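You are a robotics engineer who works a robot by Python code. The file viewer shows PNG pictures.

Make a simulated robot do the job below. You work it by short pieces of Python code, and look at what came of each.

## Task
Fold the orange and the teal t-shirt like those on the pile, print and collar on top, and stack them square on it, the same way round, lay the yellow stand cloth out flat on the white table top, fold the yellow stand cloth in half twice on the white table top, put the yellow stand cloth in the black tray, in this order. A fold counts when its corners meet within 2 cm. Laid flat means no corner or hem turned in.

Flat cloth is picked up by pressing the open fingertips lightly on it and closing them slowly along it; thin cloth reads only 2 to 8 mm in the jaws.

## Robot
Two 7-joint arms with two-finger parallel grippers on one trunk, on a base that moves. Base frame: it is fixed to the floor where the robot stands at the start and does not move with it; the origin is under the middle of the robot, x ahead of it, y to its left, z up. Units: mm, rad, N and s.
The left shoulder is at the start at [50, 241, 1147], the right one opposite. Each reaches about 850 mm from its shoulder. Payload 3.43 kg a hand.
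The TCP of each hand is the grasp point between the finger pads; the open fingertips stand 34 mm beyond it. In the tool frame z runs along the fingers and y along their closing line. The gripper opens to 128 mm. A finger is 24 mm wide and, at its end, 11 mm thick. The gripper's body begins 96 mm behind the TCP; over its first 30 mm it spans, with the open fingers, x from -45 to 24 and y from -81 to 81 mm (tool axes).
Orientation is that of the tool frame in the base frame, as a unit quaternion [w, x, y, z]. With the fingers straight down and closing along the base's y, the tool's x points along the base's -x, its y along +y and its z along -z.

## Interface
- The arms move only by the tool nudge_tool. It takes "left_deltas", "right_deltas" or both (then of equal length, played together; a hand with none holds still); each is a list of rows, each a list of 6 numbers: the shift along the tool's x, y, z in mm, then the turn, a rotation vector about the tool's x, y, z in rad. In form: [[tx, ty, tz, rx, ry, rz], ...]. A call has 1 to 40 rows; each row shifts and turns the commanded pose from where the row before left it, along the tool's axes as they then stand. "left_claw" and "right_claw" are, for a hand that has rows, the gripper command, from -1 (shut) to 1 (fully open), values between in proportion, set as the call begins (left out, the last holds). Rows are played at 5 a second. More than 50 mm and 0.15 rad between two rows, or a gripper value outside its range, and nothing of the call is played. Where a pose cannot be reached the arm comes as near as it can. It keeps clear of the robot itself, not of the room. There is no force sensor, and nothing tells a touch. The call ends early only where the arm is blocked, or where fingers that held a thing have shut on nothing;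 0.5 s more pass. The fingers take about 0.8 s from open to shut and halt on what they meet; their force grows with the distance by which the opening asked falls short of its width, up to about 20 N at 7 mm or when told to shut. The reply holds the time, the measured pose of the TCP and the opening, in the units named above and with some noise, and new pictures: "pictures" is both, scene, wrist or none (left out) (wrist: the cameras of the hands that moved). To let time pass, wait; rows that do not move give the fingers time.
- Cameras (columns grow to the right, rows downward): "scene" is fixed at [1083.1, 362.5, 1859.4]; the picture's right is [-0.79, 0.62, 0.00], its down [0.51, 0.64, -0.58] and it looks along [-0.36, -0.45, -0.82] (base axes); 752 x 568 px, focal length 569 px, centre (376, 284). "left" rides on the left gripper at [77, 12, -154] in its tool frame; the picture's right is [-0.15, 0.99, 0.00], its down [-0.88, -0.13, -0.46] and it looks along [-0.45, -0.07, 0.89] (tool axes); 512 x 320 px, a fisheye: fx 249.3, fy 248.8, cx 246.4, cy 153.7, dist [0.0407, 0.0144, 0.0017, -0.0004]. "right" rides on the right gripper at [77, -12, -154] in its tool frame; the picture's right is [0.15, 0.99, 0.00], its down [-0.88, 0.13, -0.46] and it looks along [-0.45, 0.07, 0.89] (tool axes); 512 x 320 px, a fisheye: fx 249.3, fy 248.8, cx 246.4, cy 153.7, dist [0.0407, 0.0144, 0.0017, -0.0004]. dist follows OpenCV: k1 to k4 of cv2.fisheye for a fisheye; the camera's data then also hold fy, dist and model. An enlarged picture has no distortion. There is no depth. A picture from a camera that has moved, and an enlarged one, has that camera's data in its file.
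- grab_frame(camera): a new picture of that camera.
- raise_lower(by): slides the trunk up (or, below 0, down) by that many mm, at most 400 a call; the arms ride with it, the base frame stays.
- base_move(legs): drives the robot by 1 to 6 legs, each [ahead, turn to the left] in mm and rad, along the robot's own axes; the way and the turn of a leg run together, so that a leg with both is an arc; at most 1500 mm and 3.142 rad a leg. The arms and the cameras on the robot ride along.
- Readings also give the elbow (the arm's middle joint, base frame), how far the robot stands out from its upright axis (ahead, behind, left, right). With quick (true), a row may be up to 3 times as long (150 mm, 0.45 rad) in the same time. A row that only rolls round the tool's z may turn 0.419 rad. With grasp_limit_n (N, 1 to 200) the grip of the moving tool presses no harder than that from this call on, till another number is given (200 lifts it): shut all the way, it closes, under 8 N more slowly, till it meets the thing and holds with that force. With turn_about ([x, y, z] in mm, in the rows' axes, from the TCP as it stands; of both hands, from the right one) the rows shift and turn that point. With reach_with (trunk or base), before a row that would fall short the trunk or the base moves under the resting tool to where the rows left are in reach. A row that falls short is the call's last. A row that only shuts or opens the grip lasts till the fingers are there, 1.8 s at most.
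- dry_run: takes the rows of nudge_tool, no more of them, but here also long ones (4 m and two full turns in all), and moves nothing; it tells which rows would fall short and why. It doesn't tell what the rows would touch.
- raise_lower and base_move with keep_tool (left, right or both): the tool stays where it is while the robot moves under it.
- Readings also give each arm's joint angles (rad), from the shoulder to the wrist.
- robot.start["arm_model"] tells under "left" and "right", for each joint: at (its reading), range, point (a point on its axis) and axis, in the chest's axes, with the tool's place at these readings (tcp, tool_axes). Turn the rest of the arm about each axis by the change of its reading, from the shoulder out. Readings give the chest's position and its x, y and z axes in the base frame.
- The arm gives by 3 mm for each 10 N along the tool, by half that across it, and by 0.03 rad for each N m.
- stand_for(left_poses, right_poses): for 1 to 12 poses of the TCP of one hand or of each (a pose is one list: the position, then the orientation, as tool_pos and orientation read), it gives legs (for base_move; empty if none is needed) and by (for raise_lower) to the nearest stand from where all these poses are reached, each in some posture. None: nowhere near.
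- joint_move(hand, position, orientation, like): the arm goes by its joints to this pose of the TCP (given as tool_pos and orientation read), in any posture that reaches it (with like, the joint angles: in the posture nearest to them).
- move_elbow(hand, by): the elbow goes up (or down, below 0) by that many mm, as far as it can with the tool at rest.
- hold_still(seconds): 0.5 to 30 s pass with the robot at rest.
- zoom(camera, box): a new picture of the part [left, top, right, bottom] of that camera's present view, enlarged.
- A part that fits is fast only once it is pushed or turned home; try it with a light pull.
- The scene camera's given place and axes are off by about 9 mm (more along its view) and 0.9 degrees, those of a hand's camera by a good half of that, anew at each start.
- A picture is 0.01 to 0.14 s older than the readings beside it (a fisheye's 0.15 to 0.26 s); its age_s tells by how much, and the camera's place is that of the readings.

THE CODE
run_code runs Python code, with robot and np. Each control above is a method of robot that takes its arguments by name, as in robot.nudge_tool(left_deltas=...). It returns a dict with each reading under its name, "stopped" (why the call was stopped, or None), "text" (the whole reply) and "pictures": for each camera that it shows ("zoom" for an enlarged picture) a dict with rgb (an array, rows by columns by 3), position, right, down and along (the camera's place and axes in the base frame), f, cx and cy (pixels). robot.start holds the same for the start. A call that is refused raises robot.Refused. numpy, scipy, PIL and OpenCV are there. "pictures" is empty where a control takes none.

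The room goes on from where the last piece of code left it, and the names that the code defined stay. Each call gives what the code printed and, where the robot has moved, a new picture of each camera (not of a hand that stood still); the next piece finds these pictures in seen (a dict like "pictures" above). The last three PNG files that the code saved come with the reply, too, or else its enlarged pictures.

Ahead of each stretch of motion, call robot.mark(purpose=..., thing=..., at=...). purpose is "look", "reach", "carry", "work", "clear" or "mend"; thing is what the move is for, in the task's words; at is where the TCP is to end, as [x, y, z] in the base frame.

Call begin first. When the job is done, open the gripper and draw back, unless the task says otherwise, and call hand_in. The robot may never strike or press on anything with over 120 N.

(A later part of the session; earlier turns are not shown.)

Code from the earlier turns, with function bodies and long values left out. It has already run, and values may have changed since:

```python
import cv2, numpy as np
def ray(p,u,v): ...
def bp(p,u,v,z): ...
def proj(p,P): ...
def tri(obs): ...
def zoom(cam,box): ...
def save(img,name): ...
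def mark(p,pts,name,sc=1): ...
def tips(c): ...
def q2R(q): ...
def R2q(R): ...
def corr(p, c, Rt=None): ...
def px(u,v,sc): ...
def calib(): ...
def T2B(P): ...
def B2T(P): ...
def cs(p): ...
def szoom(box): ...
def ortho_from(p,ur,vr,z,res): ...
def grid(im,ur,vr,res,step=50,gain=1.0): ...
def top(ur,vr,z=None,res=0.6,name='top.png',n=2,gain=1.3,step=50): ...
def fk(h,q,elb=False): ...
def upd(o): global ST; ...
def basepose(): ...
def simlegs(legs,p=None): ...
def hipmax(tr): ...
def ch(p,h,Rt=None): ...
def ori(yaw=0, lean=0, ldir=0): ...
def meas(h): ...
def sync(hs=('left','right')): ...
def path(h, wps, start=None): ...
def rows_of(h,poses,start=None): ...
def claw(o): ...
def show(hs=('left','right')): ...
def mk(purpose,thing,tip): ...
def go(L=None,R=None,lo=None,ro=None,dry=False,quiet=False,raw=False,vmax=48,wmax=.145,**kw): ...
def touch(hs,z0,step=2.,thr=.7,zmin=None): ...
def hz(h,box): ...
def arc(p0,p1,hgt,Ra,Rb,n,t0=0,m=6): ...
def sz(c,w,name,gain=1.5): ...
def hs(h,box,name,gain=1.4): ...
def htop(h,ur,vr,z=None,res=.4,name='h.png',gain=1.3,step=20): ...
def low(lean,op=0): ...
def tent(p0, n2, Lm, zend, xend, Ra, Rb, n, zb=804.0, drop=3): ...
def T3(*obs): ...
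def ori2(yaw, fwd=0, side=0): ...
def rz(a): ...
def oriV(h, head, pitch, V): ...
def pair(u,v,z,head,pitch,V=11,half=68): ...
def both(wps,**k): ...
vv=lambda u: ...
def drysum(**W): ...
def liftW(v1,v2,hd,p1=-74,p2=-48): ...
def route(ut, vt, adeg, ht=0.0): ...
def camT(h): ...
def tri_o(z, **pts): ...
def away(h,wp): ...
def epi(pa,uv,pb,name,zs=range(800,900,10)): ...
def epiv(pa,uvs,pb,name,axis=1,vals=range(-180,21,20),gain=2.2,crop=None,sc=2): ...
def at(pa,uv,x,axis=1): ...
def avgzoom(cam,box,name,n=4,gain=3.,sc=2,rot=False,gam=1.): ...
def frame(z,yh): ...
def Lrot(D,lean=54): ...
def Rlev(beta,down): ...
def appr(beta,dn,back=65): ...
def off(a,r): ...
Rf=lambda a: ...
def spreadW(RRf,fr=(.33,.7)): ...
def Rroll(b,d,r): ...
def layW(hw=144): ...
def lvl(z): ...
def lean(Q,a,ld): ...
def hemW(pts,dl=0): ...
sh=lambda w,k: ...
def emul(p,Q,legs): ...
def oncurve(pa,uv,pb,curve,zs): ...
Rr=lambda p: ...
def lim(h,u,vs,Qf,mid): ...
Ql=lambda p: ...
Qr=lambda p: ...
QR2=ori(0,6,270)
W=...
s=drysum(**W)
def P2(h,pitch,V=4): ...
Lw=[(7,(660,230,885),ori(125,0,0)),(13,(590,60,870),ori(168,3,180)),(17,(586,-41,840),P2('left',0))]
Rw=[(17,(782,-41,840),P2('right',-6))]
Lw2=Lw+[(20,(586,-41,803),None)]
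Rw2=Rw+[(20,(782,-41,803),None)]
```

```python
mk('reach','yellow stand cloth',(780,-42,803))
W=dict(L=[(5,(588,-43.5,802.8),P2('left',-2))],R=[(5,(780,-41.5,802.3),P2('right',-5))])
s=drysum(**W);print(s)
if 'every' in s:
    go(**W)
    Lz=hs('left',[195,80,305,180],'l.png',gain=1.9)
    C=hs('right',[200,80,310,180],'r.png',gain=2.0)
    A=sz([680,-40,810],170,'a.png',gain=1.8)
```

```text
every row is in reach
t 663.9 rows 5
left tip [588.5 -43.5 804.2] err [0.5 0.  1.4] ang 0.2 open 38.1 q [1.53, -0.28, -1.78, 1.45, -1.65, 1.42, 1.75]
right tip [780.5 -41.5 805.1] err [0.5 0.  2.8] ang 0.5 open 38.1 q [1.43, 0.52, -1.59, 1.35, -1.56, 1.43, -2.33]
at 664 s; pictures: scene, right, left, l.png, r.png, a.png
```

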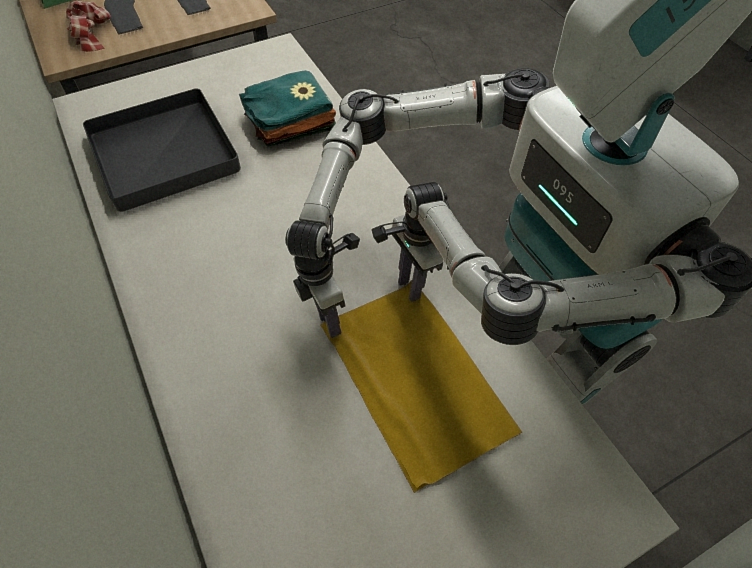

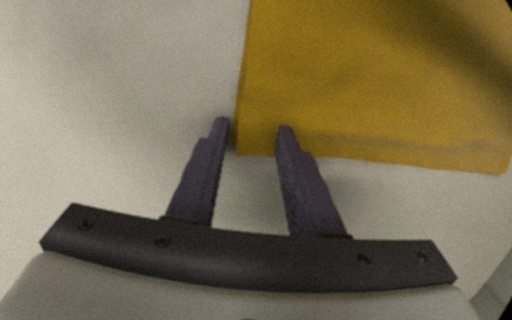

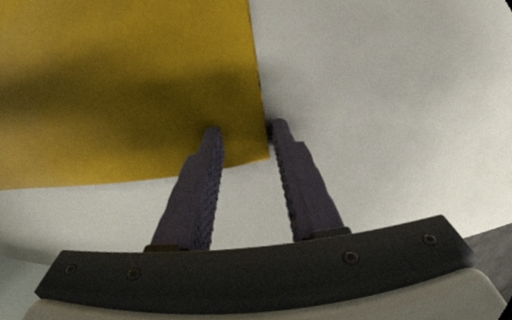

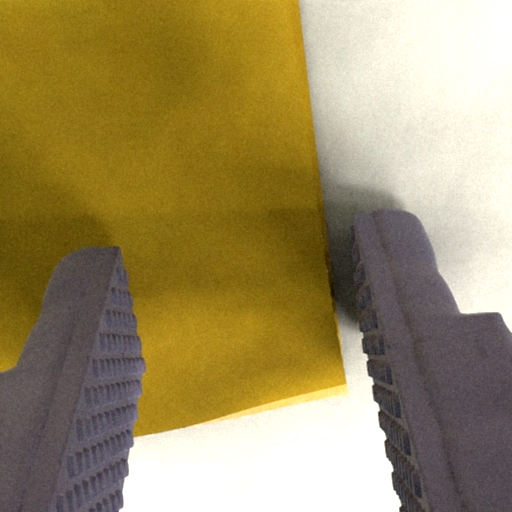

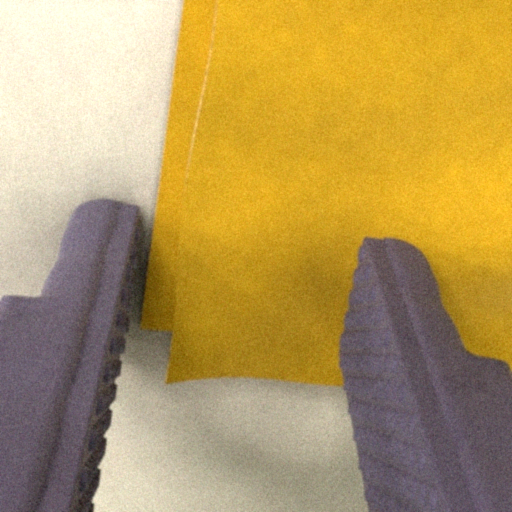

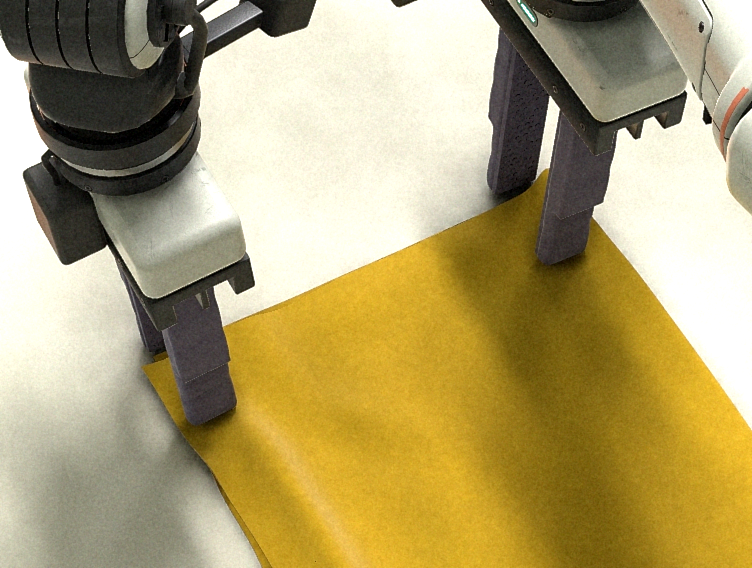

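```python
go(L=[(7,None,None)],R=[(1,(780,-41.5,803.2),None),(7,None,None)],lo=0,ro=0,grasp_limit_n=7)
Lz=hs('left',[195,70,305,170],'l.png',gain=1.9)
C=hs('right',[200,70,310,170],'r.png',gain=2.0)
A=sz([680,-40,810],170,'a.png',gain=1.8)
```

```text
t 668.6 rows 7
left tip [587.9 -43.8 804. ] err [-0.1 -0.3  1.2] ang 0.4 open 5.8 q [1.53, -0.28, -1.77, 1.44, -1.65, 1.42, 1.75]
right tip [779.9 -40.8 804.6] err [-0.1  0.7  1.4] ang 0.3 open 12.2 q [1.43, 0.52, -1.59, 1.34, -1.56, 1.44, -2.32]
at 669 s; pictures: scene, right, left, l.png, r.png, a.png
```

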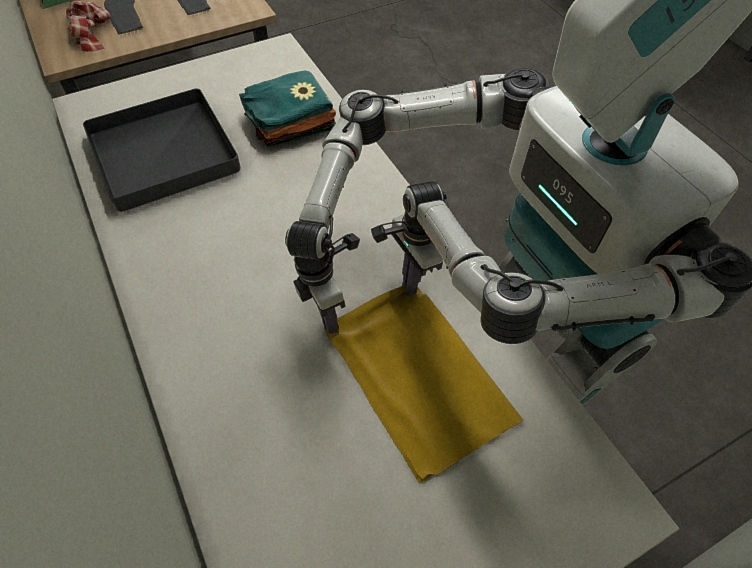

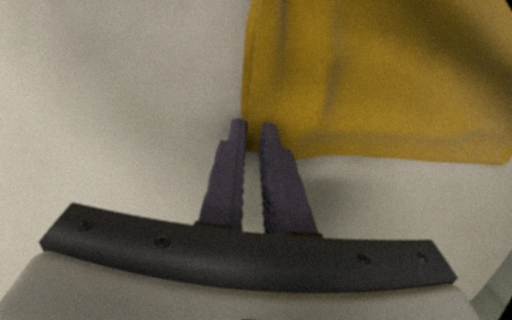

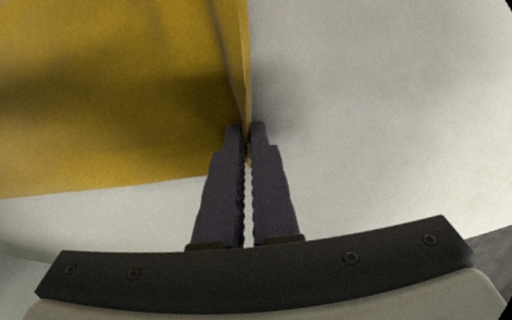

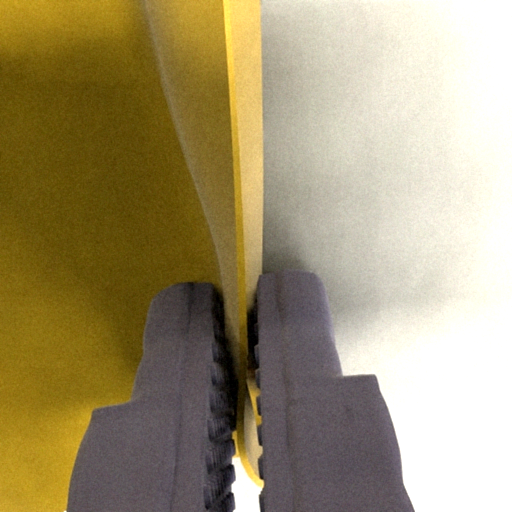

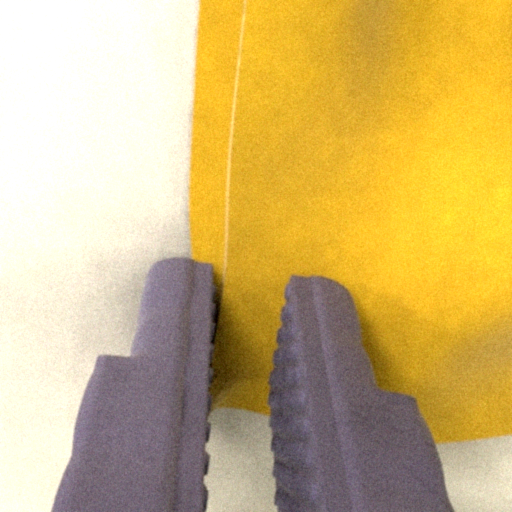

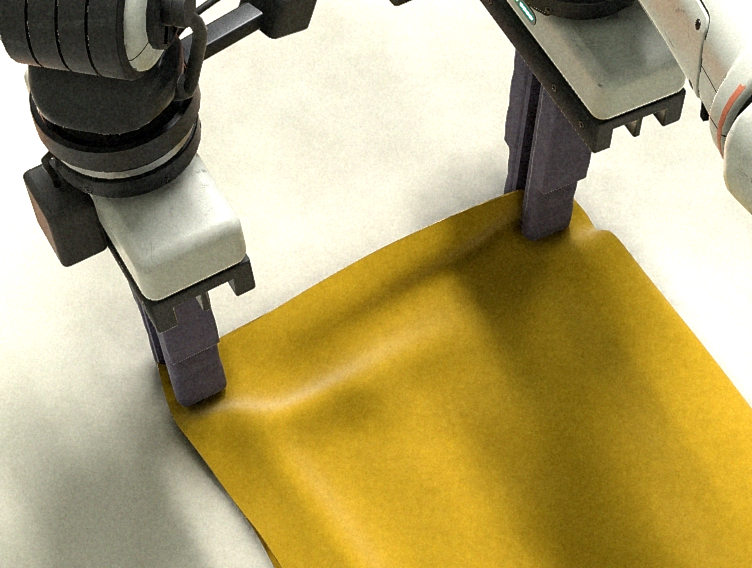

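```python
W=dict(L=[(2,None,None),(7,(588,-38,850),P2('left',3))],R=[(3,(780,-42,822),None)])
s=drysum(**W);print(s)
if 'every' in s:
    mk('mend','yellow stand cloth',(775,-42,822))
    go(R=[(2,(780,-42,812),None),(4,(780,-44,828),None)],ro=34,grasp_limit_n=15,quiet=True)
    go(L=[(1,None,None),(6,(588,-38,850),P2('left',3))],lo=0,grasp_limit_n=15)
    Lz=hs('left',[170,0,310,170],'l.png',gain=1.9)
    C=hs('right',[190,30,320,180],'r.png',gain=2.0)
    A=sz([700,-30,820],170,'a.png',gain=1.8)
```

```text
every row is in reach
t 671.5 rows 6
left tip [588.4 -38.  849.4] err [ 0.4 -0.  -0.6] ang 0.2 open 3.4 q [1.59, -0.17, -1.68, 1.6, -1.63, 1.42, 1.78]
at 672 s; pictures: scene, right, left, l.png, r.png, a.png
```

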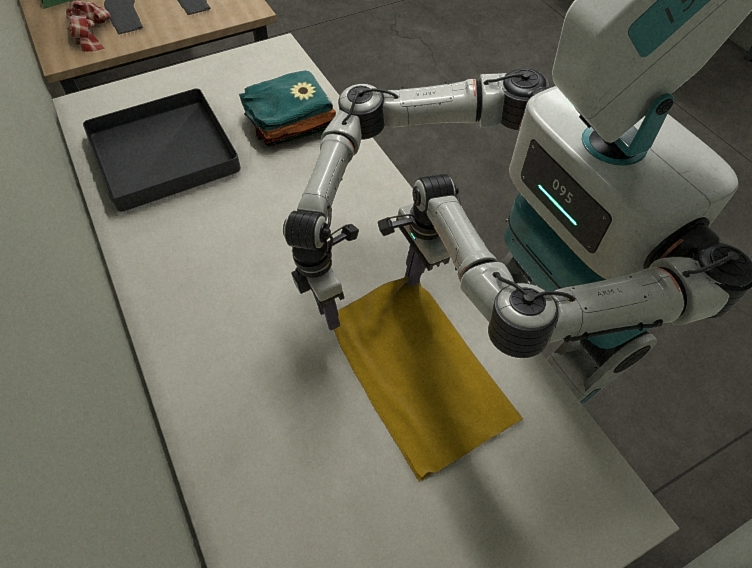

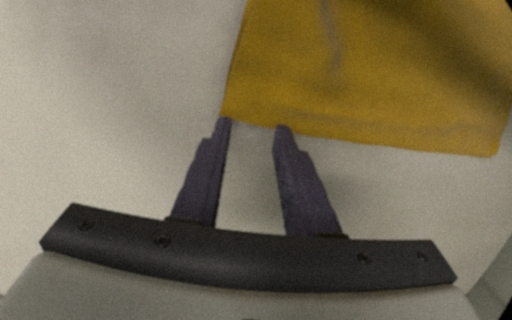

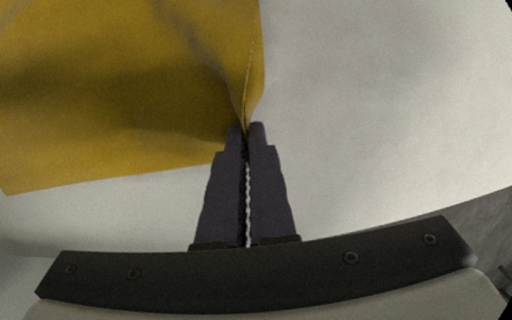

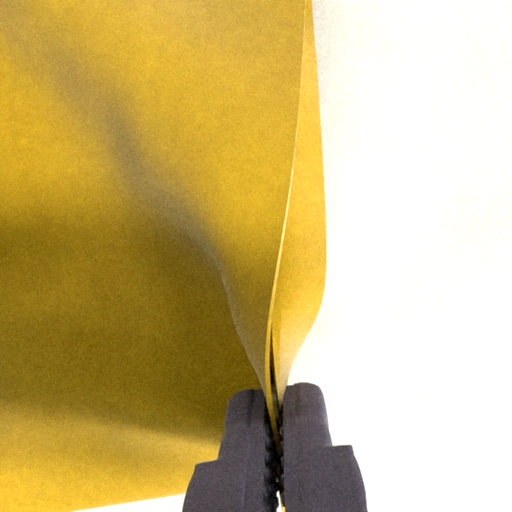

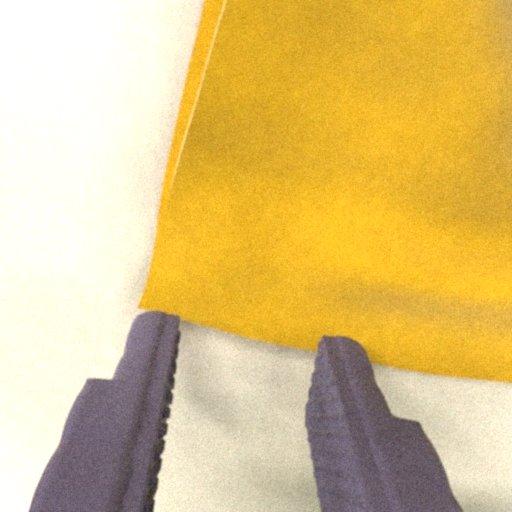

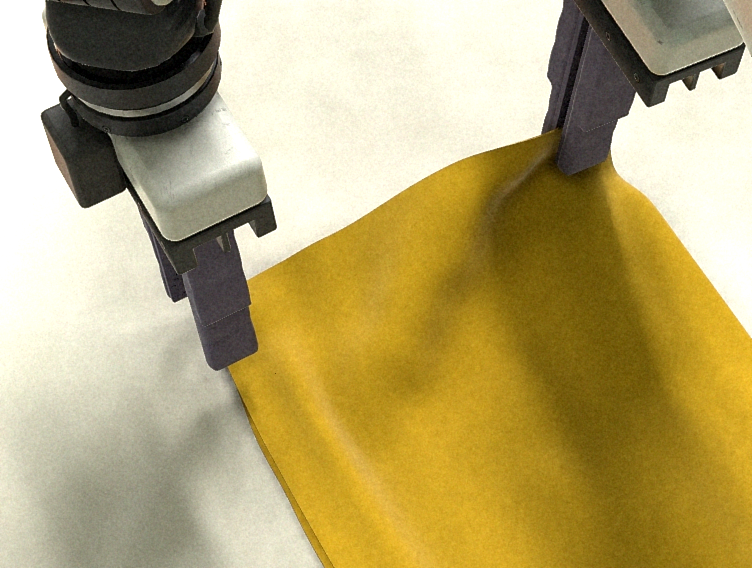

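```python
A=sz([750,-45,810],80,'a.png',gain=1.7)
C=hs('right',[205,20,285,140],'r.png',gain=1.7)
Lz=hs('left',[225,0,295,70],'l.png',gain=1.6)
```

```text
at 672 s; pictures: a.png, r.png, l.png
```

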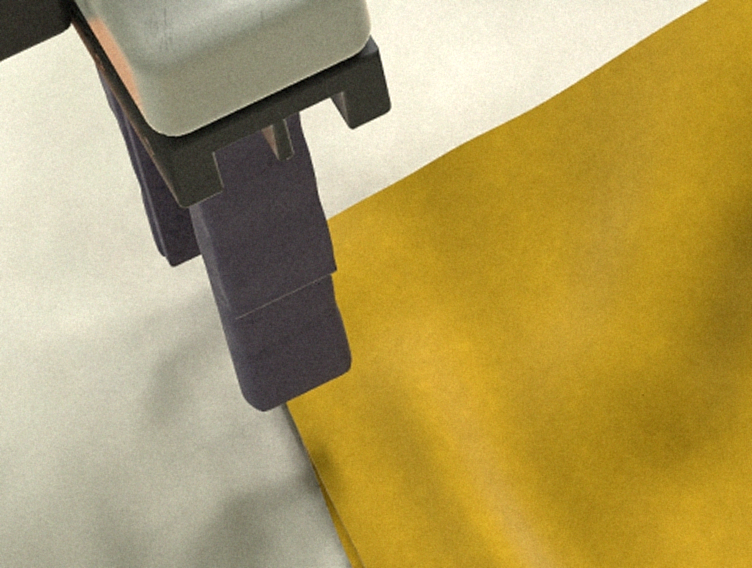

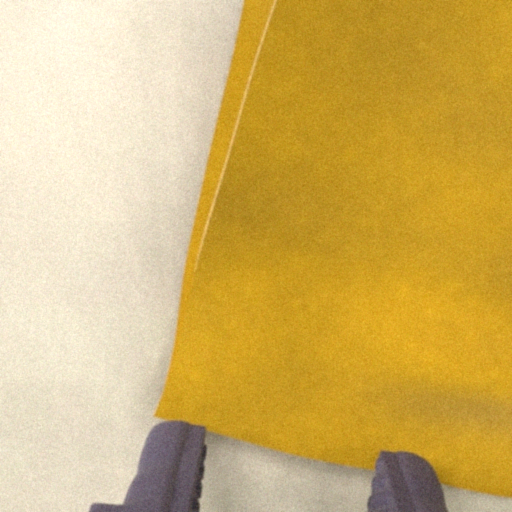

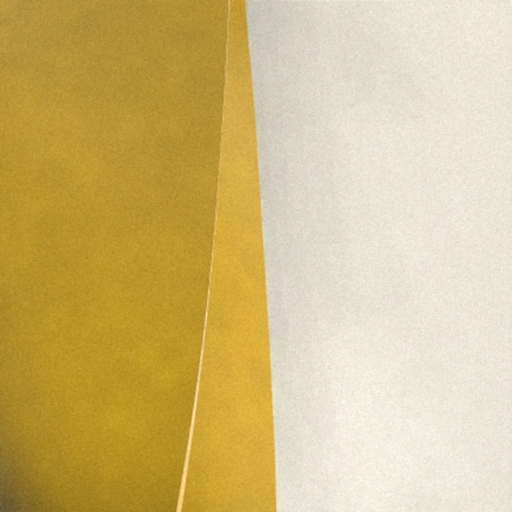

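```python
Cb=[(156,415),(172,360),(180,300),(195,215),(215,130),(232,55),(243,0)]
Ct=[(156,415),(172,360),(185,310),(196,265),(222,175),(250,80),(275,0)]
for uv in [(335,217),(400,183),(470,143),(540,105),(620,57),(705,2)]:
    a=oncurve(A,uv,C,Cb,np.arange(795,880,.25));b=oncurve(A,uv,C,Ct,np.arange(795,880,.25));print(uv,round(a[0],1),a[1].round(1),round(b[0],1),b[1].round(1))
for z in (803,808,815): print(at(C,(156,415),z,2))
```

```text
(335, 217) 0.3 [748.8 -69.6 803.2] 0.2 [749.3 -68.5 805.2]
(400, 183) 0.5 [732.5 -68.7 807.2] 0.8 [733.6 -66.4 811.2]
(470, 143) 0.2 [715.3 -66.9 814.5] 0.4 [716.8 -63.8 819.8]
(540, 105) 0.4 [698.2 -64.9 821. ] 0.5 [700.1 -61.1 827.5]
(620, 57) 96.3 [679.7 -60.8 833.5] 84.1 [681.9 -56.8 840.3]
(705, 2) 283.9 [658.2 -60.4 841.8] 276.5 [660.3 -56.6 848. ]
[773.4 -72.4 803. ]
[772.  -72.5 808. ]
[770.2 -72.5 815. ]
at 672 s; pictures: none, as the robot has not moved
```

```python
W=dict(L=[(4,(588,-38,850),P2('left',3,14))],R=[(4,(744,-52,835),P2('right',-3,4)),(9,(742,-52,802.8),None)])
s=drysum(**W);print(s)
if 'every' in s:
    mk('mend','yellow stand cloth',(742,-52,803))
    go(**W,ro=40)
    C=hs('right',[195,70,315,180],'r.png',gain=1.8)
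    A=sz([740,-45,815],100,'a.png',gain=1.8)
```

```text
every row is in reach
t 673.5 rows 9
left tip [588.3 -38.  849.7] err [ 0.3  0.  -0.3] ang 0.5 open 3.4 q [1.65, -0.21, -1.74, 1.71, -1.76, 1.42, 1.96]
right tip [741.9 -52.1 804.2] err [-0.1 -0.1  1.4] ang 0.3 open 40.1 q [1.43, 0.6, -1.6, 1.54, -1.59, 1.45, -2.21]
at 674 s; pictures: scene, right, left, r.png, a.png
```

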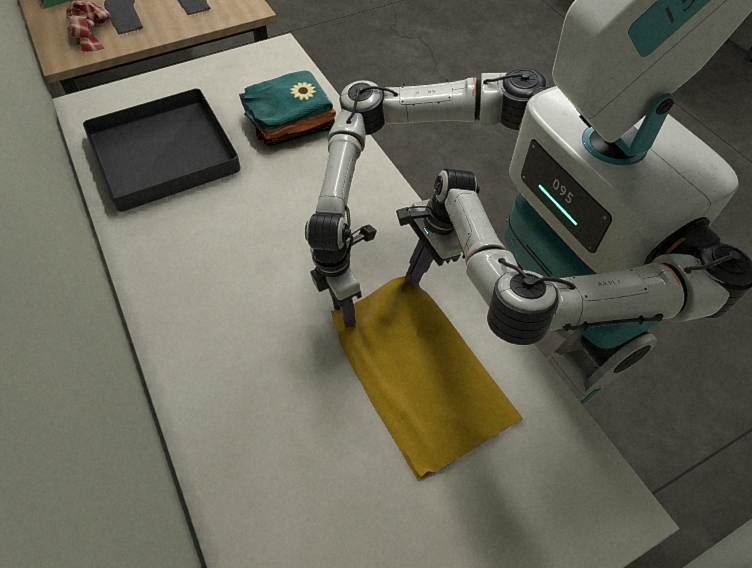

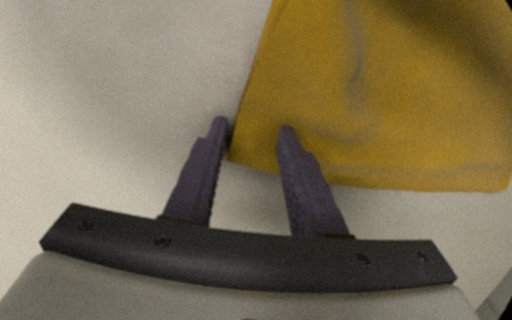

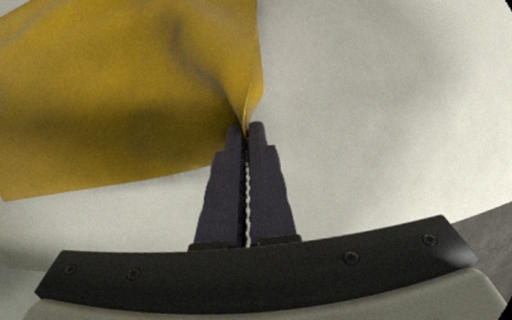

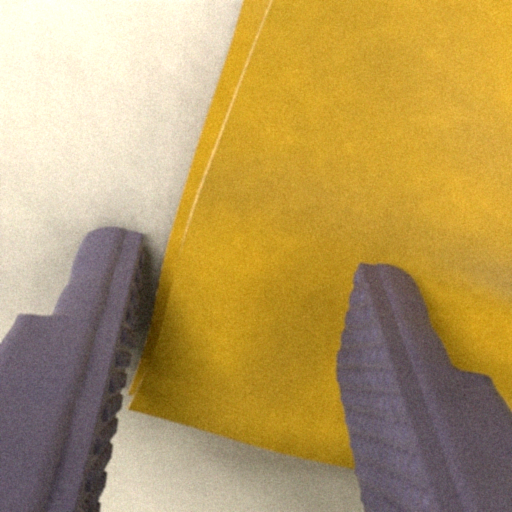

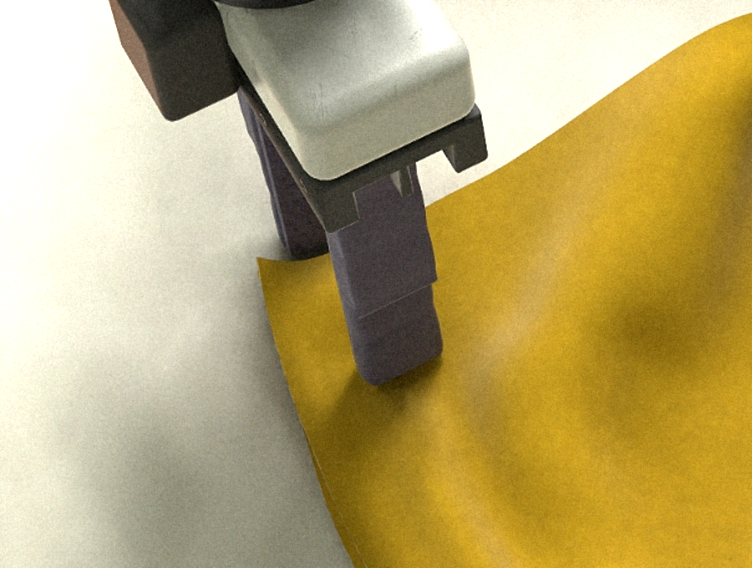

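```python
go(R=[(7,None,None)],ro=0,grasp_limit_n=7)
C=hs('right',[195,70,315,180],'r.png',gain=1.8)
A=sz([740,-45,815],100,'a.png',gain=1.8)
```

```text
t 677.6 rows 7
right tip [742.1 -51.9 804.3] err [0.1 0.1 1.5] ang 0.5 open 12.2 q [1.43, 0.61, -1.6, 1.55, -1.6, 1.45, -2.2]
at 678 s; pictures: scene, right, r.png, a.png
```

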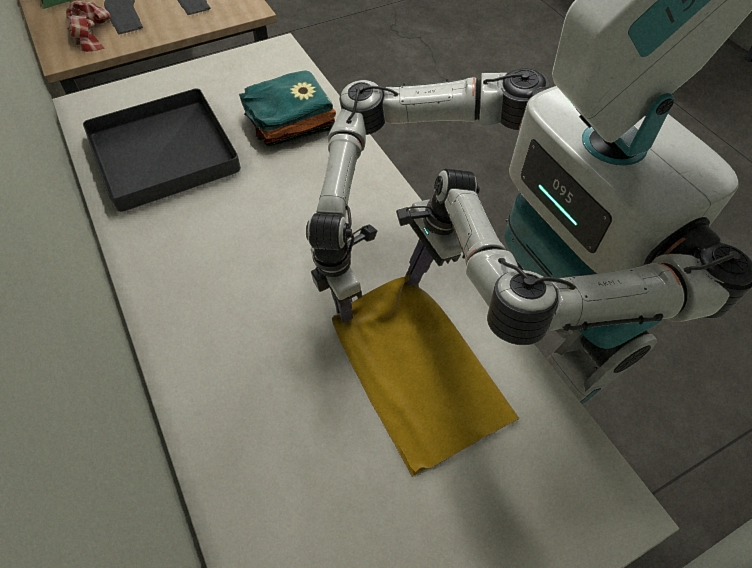

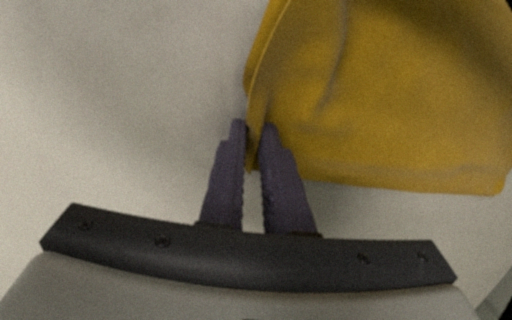

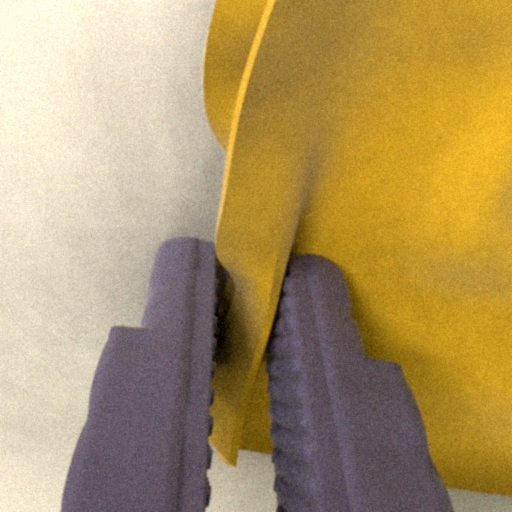

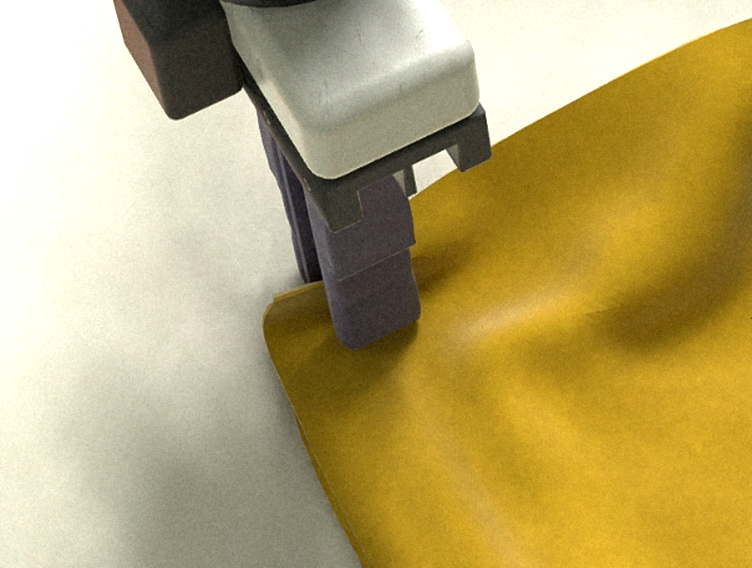

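```python
go(R=[(3,(742,-52,803.5),None),(4,None,None),(9,(752,-46,850),P2('right',2,4))],ro=0,grasp_limit_n=15)
C=hs('right',[185,40,325,180],'r.png',gain=1.8)
A=sz([720,-30,840],150,'a.png',gain=1.8)
Lz=hs('left',[170,0,310,170],'l.png',gain=1.9)
```

```text
t 679.9 rows 9
right tip [752.2 -46.3 850.1] err [ 0.2 -0.3  0.1] ang 0.5 open 5.1 q [1.52, 0.52, -1.59, 1.49, -1.56, 1.59, -2.17]
at 680 s; pictures: scene, right, r.png, a.png, l.png
```

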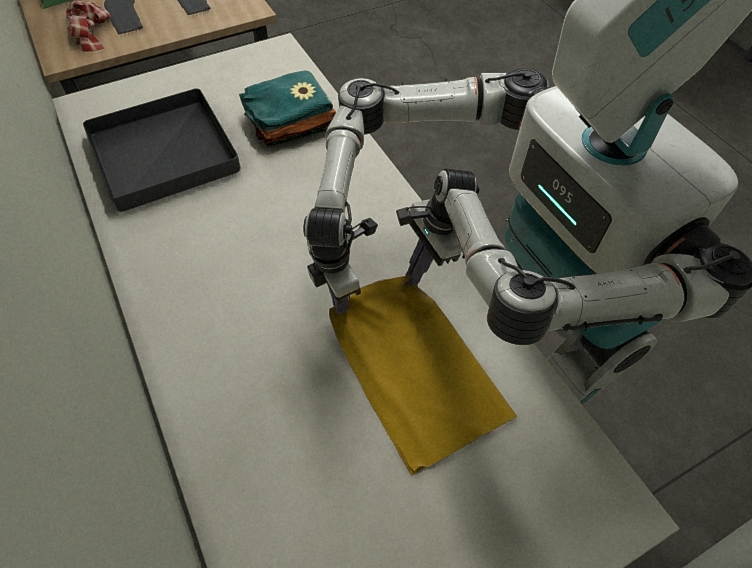

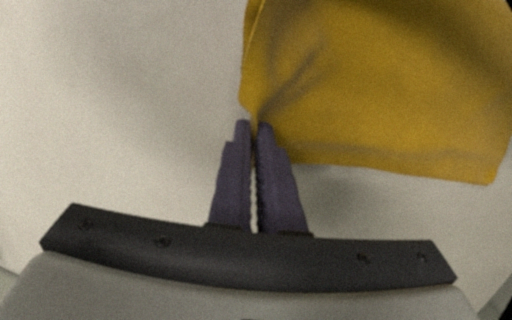

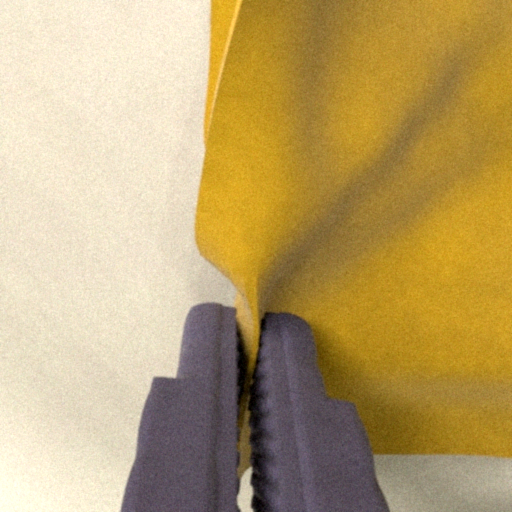

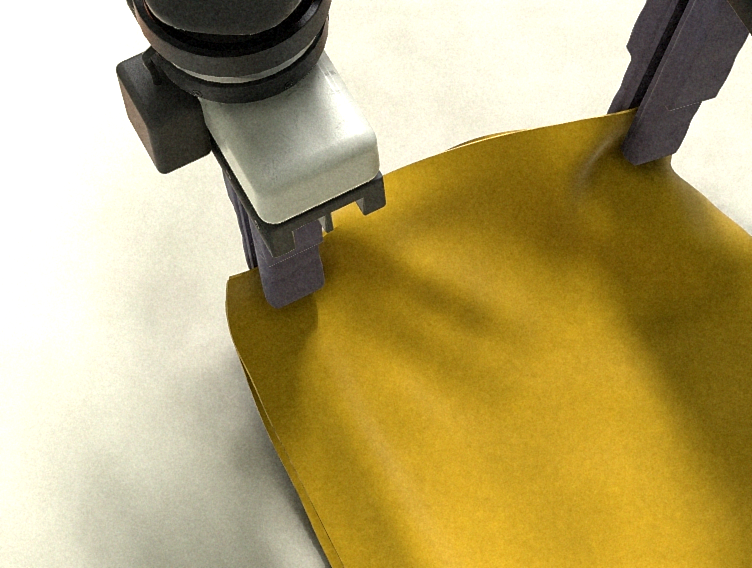

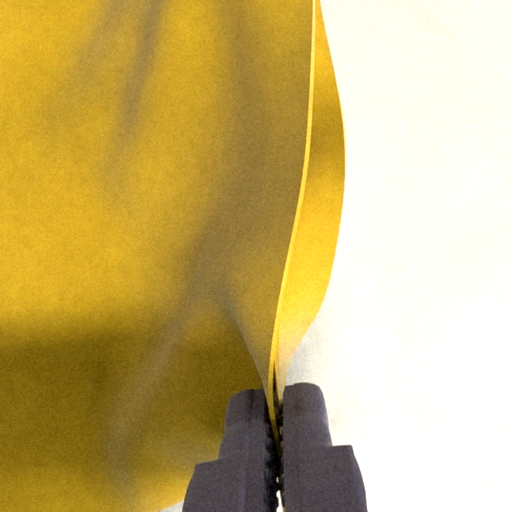

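```python
W=dict(L=[(4,(586,-48,905),P2('left',8,9)),(9,(585,-72,980),P2('left',12,7))],
       R=[(4,(758,-50,905),P2('right',6,3)),(9,(760,-72,980),P2('right',10,2))])
s=drysum(**W);print(s)
if 'every' in s:
    mk('work','yellow stand cloth',(760,-72,980))
    go(**W)
    top((500,860),(-130,330),z=803,res=0.55,name='y0.png',gain=1.7)
    A=sz([680,50,870],260,'a.png',gain=1.8)
```

```text
every row is in reach
t 682.2 rows 9
left tip [586.7 -71.8 979.4] err [ 1.7  0.2 -0.6] ang 0.3 open 3.4 q [1.76, -0.15, -1.44, 1.63, -1.54, 1.49, 1.82]
right tip [760.2 -72.9 979.3] err [ 0.2 -0.9 -0.7] ang 0.2 open 5.1 q [1.83, 0.47, -1.66, 1.44, -1.42, 1.8, -2.18]
at 682 s; pictures: scene, right, left, y0.png, a.png
```

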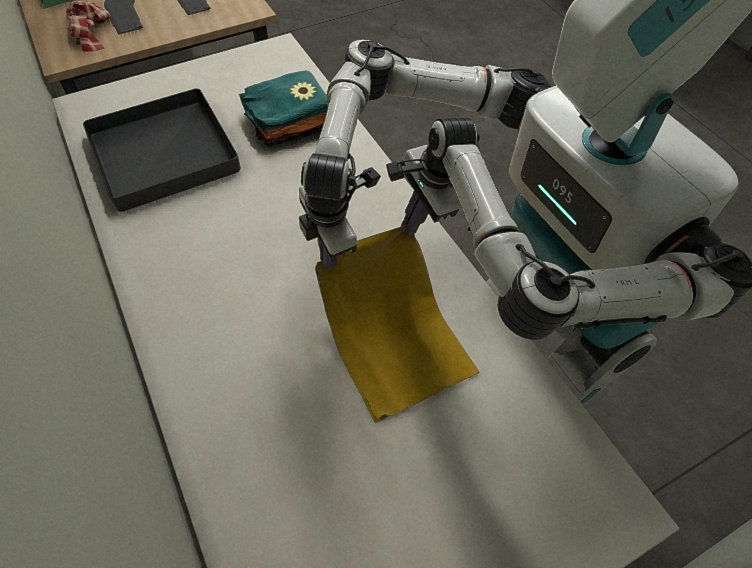

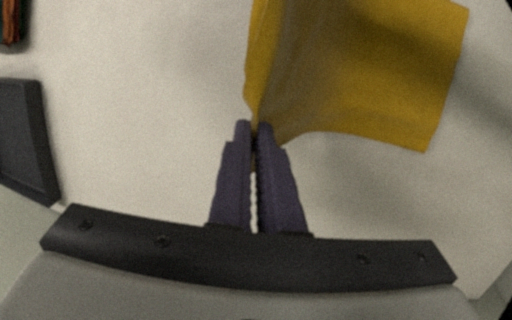

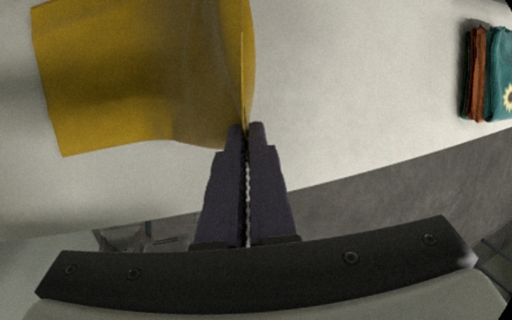

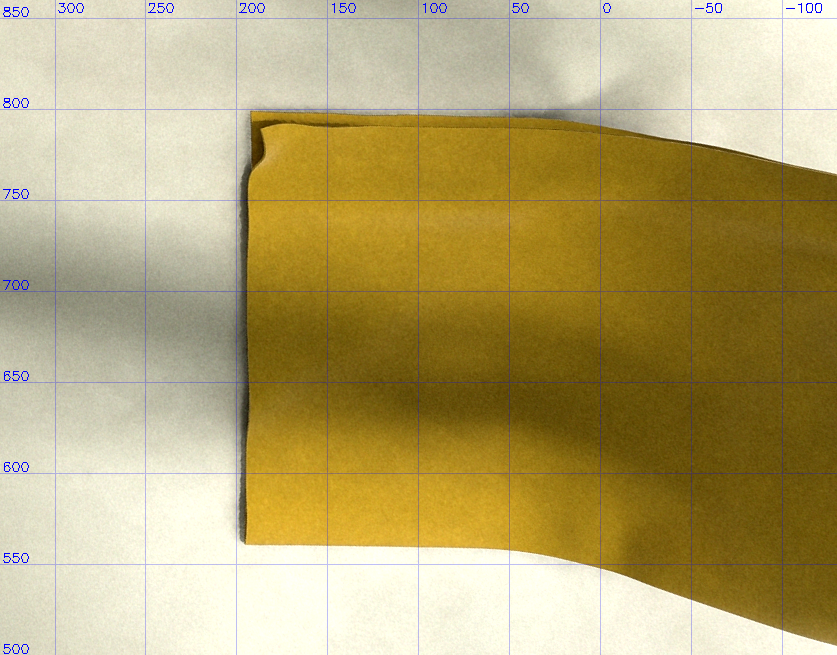

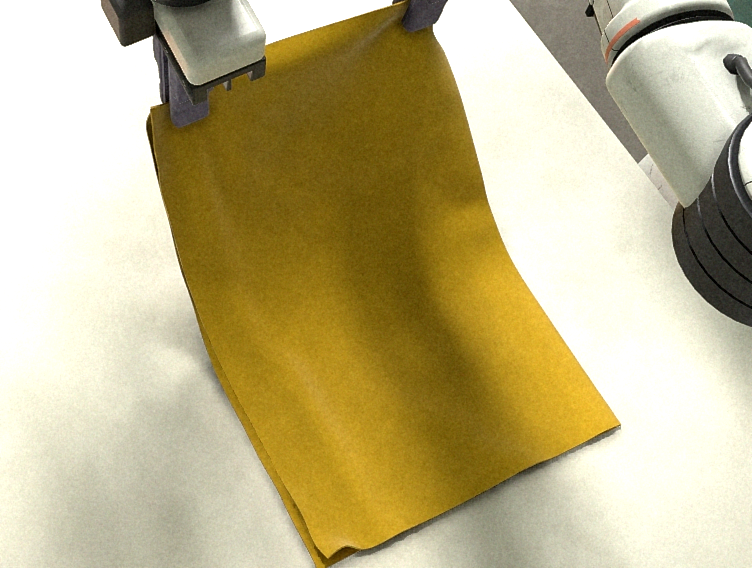

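```python
W=dict(L=[(4,(585,-20,965),P2('left',12,7)),(9,(585,45,915),P2('left',13,7)),(14,(585,110,856),P2('left',14,7)),(18,(585,148,828),P2('left',15,7))],
       R=[(4,(761,-20,965),P2('right',11,2)),(9,(761,45,915),P2('right',12,2)),(14,(761,110,856),P2('right',12,2)),(18,(761,148,828),P2('right',12,2))])
s=drysum(**W);print(s)
print(drysum(L=W['L']+[(20,(585,162,822),None)],R=W['R']+[(20,(761,162,822),None)]))
```

```text
every row is in reach
every row is in reach
at 682 s; pictures: scene
```

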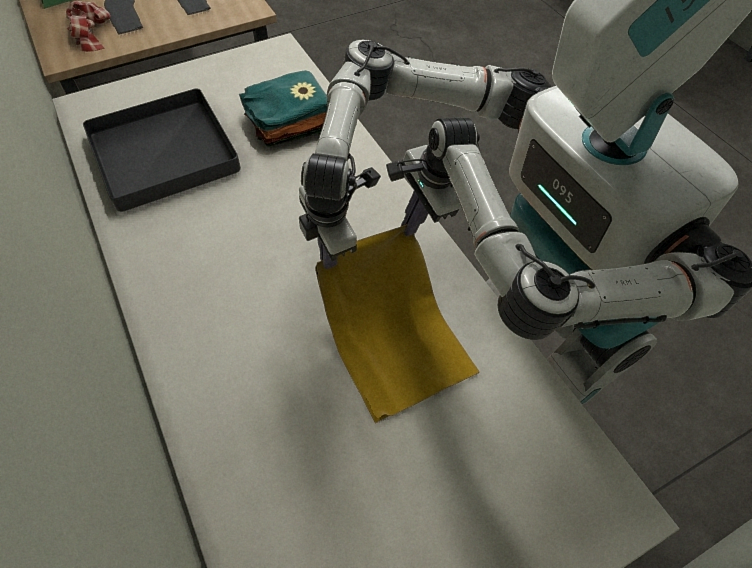

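```python
mk('work','yellow stand cloth',(761,148,828))
go(**W)
top((500,860),(-80,280),z=806,res=0.45,name='y0.png',gain=1.7)
htop('left',(520,720),(-40,240),z=806,res=0.4,name='l.png',gain=1.9)
htop('right',(640,840),(-40,240),z=806,res=0.4,name='r.png',gain=2.0)
```

```text
t 686.3 rows 18
left tip [585.5 147.7 827.2] err [ 0.5 -0.3 -0.8] ang 0.2 open 3.4 q [1.48, 0.64, -1.72, 2.31, -1.92, 1.23, 1.74]
right tip [760.6 147.7 828.2] err [-0.4 -0.3  0.2] ang 0.6 open 5.1 q [1.54, -0.24, -1.76, 0.81, -1.53, 1.61, -2.09]
at 686 s; pictures: scene, right, left, y0.png, l.png, r.png
```

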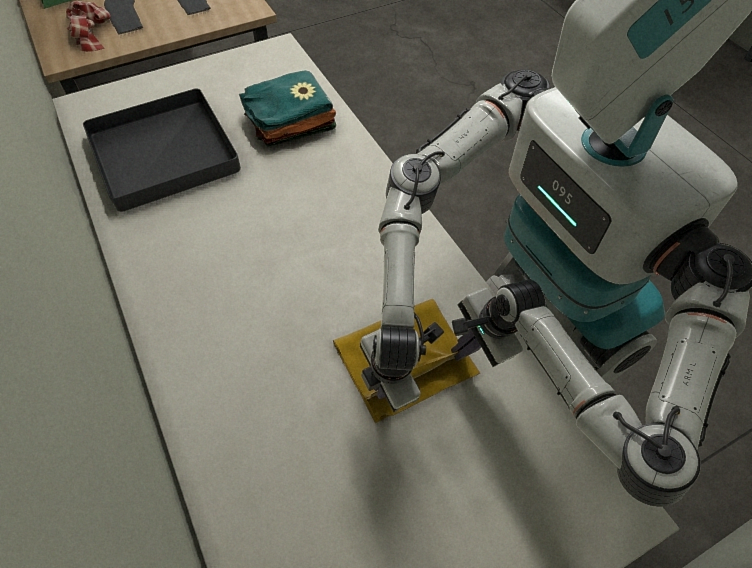

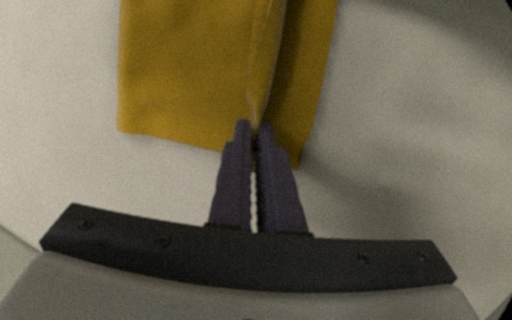

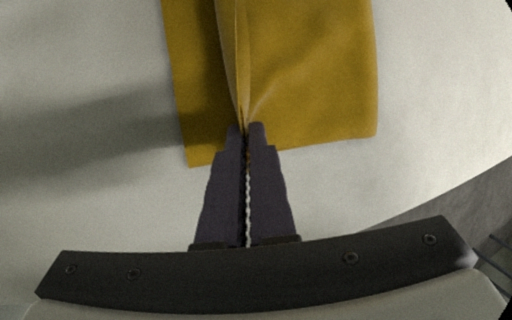

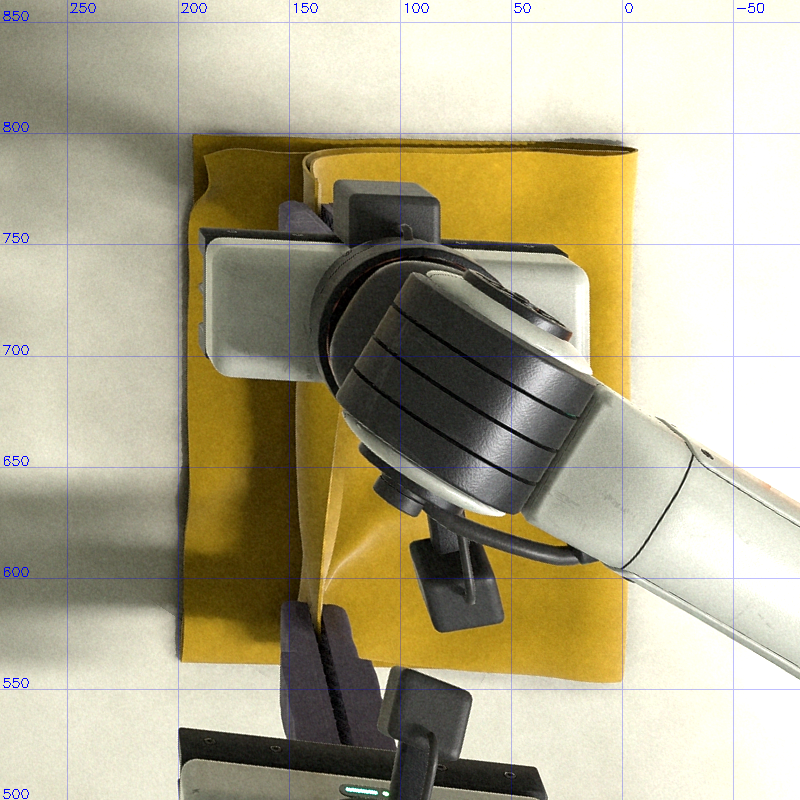

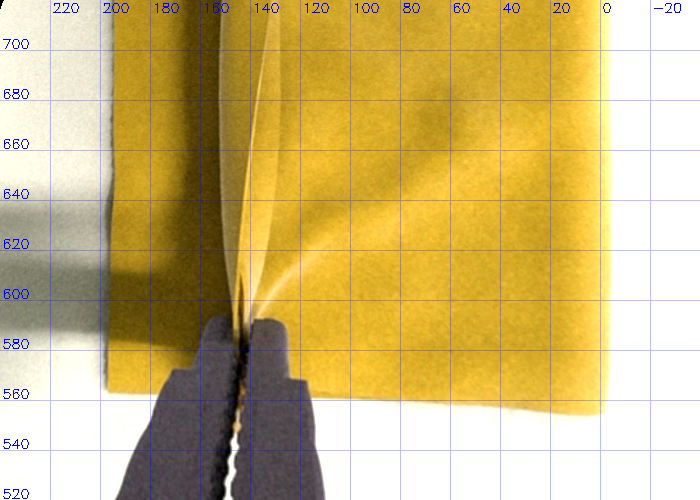

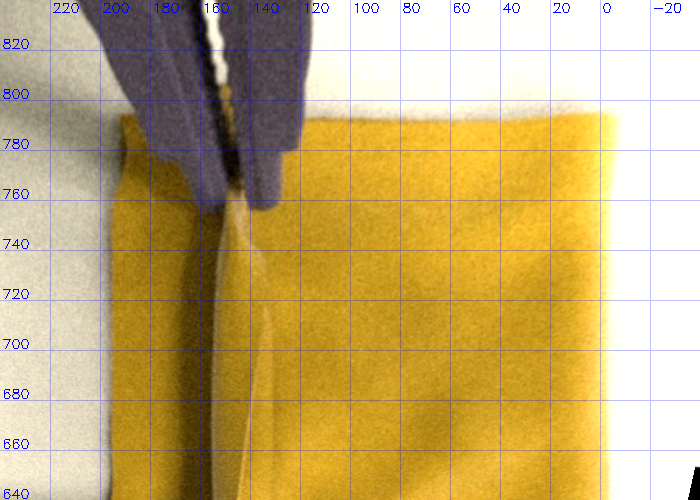

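```python
A=sz([775,155,825],60,'a.png',gain=1.9)
C=hs('right',[205,0,325,180],'r.png',gain=2.0)
Lz=hs('left',[185,0,305,180],'l.png',gain=2.0)
```

```text
at 686 s; pictures: a.png, r.png, l.png
```

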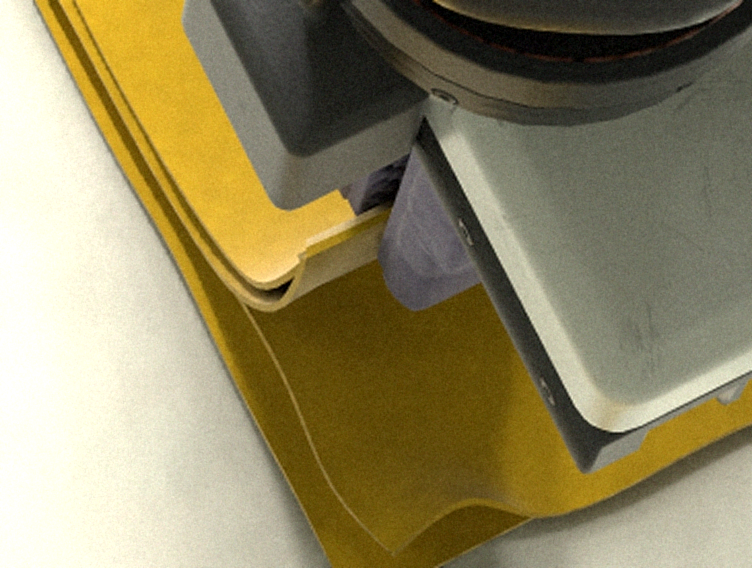

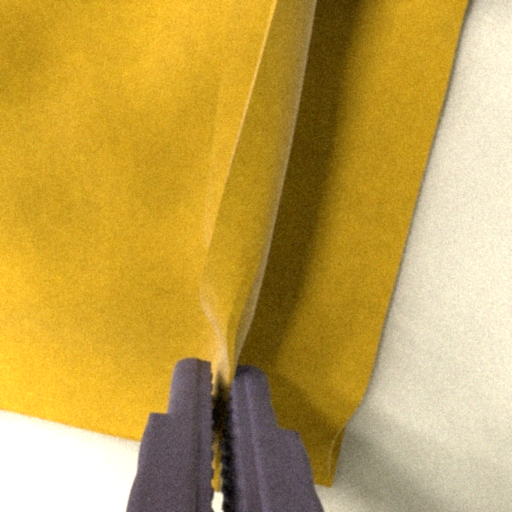

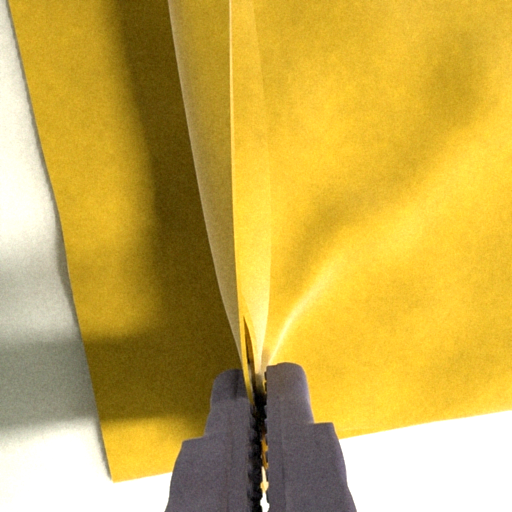

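```python
W1=dict(L=[(4,(585,158,826),P2('left',30,7))],R=[(4,(762,158,826),P2('right',14,1))])
W2=dict(L=[(2,None,None),(6,(585,190,834),P2('left',28,7)),(10,(580,205,890),P2('left',15,7))],
        R=[(2,None,None),(6,(762,188,834),P2('right',6,1)),(10,(765,185,890),P2('right',0,1))])
print(drysum(**W1))
print(drysum(L=W1['L']+[(t+4,p,Q) for t,p,Q in W2['L']],R=W1['R']+[(t+4,p,Q) for t,p,Q in W2['R']]))
```

```text
every row is in reach
every row is in reach
at 686 s; pictures: scene
```

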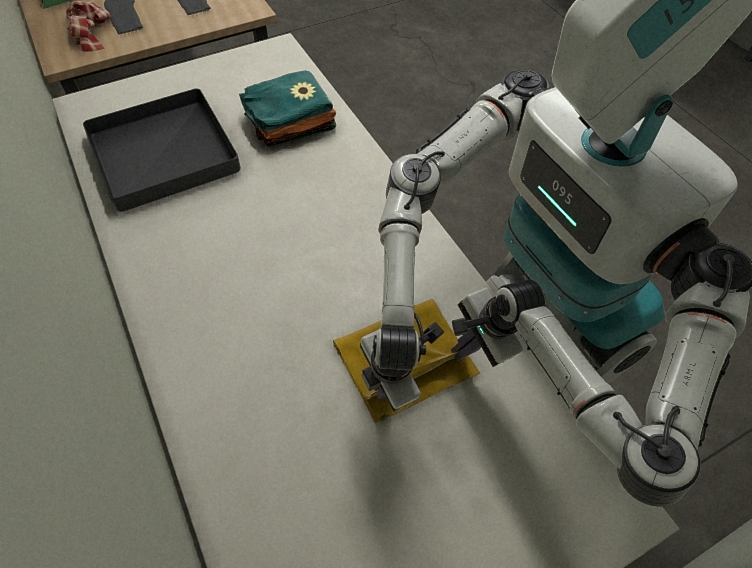

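```python
mk('work','yellow stand cloth',(762,158,826))
go(**W1,quiet=True)
mk('clear','yellow stand cloth',(765,185,890))
go(**W2,lo=28,ro=28)
top((500,860),(-80,280),z=808,res=0.45,name='y0.png',gain=1.7)
htop('left',(520,720),(-40,240),z=808,res=0.4,name='l.png',gain=1.9)
htop('right',(640,840),(-40,240),z=808,res=0.4,name='r.png',gain=2.0)
```

```text
t 690.4 rows 10
left tip [580.5 205.3 890.1] err [0.5 0.3 0.1] ang 0.4 open 28.2 q [1.65, 0.89, -1.64, 2.42, -1.66, 1.27, 1.58]
right tip [764.8 183.4 891.3] err [-0.2 -1.6  1.3] ang 0.8 open 27.9 q [1.63, -0.14, -1.62, 0.94, -1.47, 1.56, -2.07]
at 690 s; pictures: scene, right, left, y0.png, l.png, r.png
```

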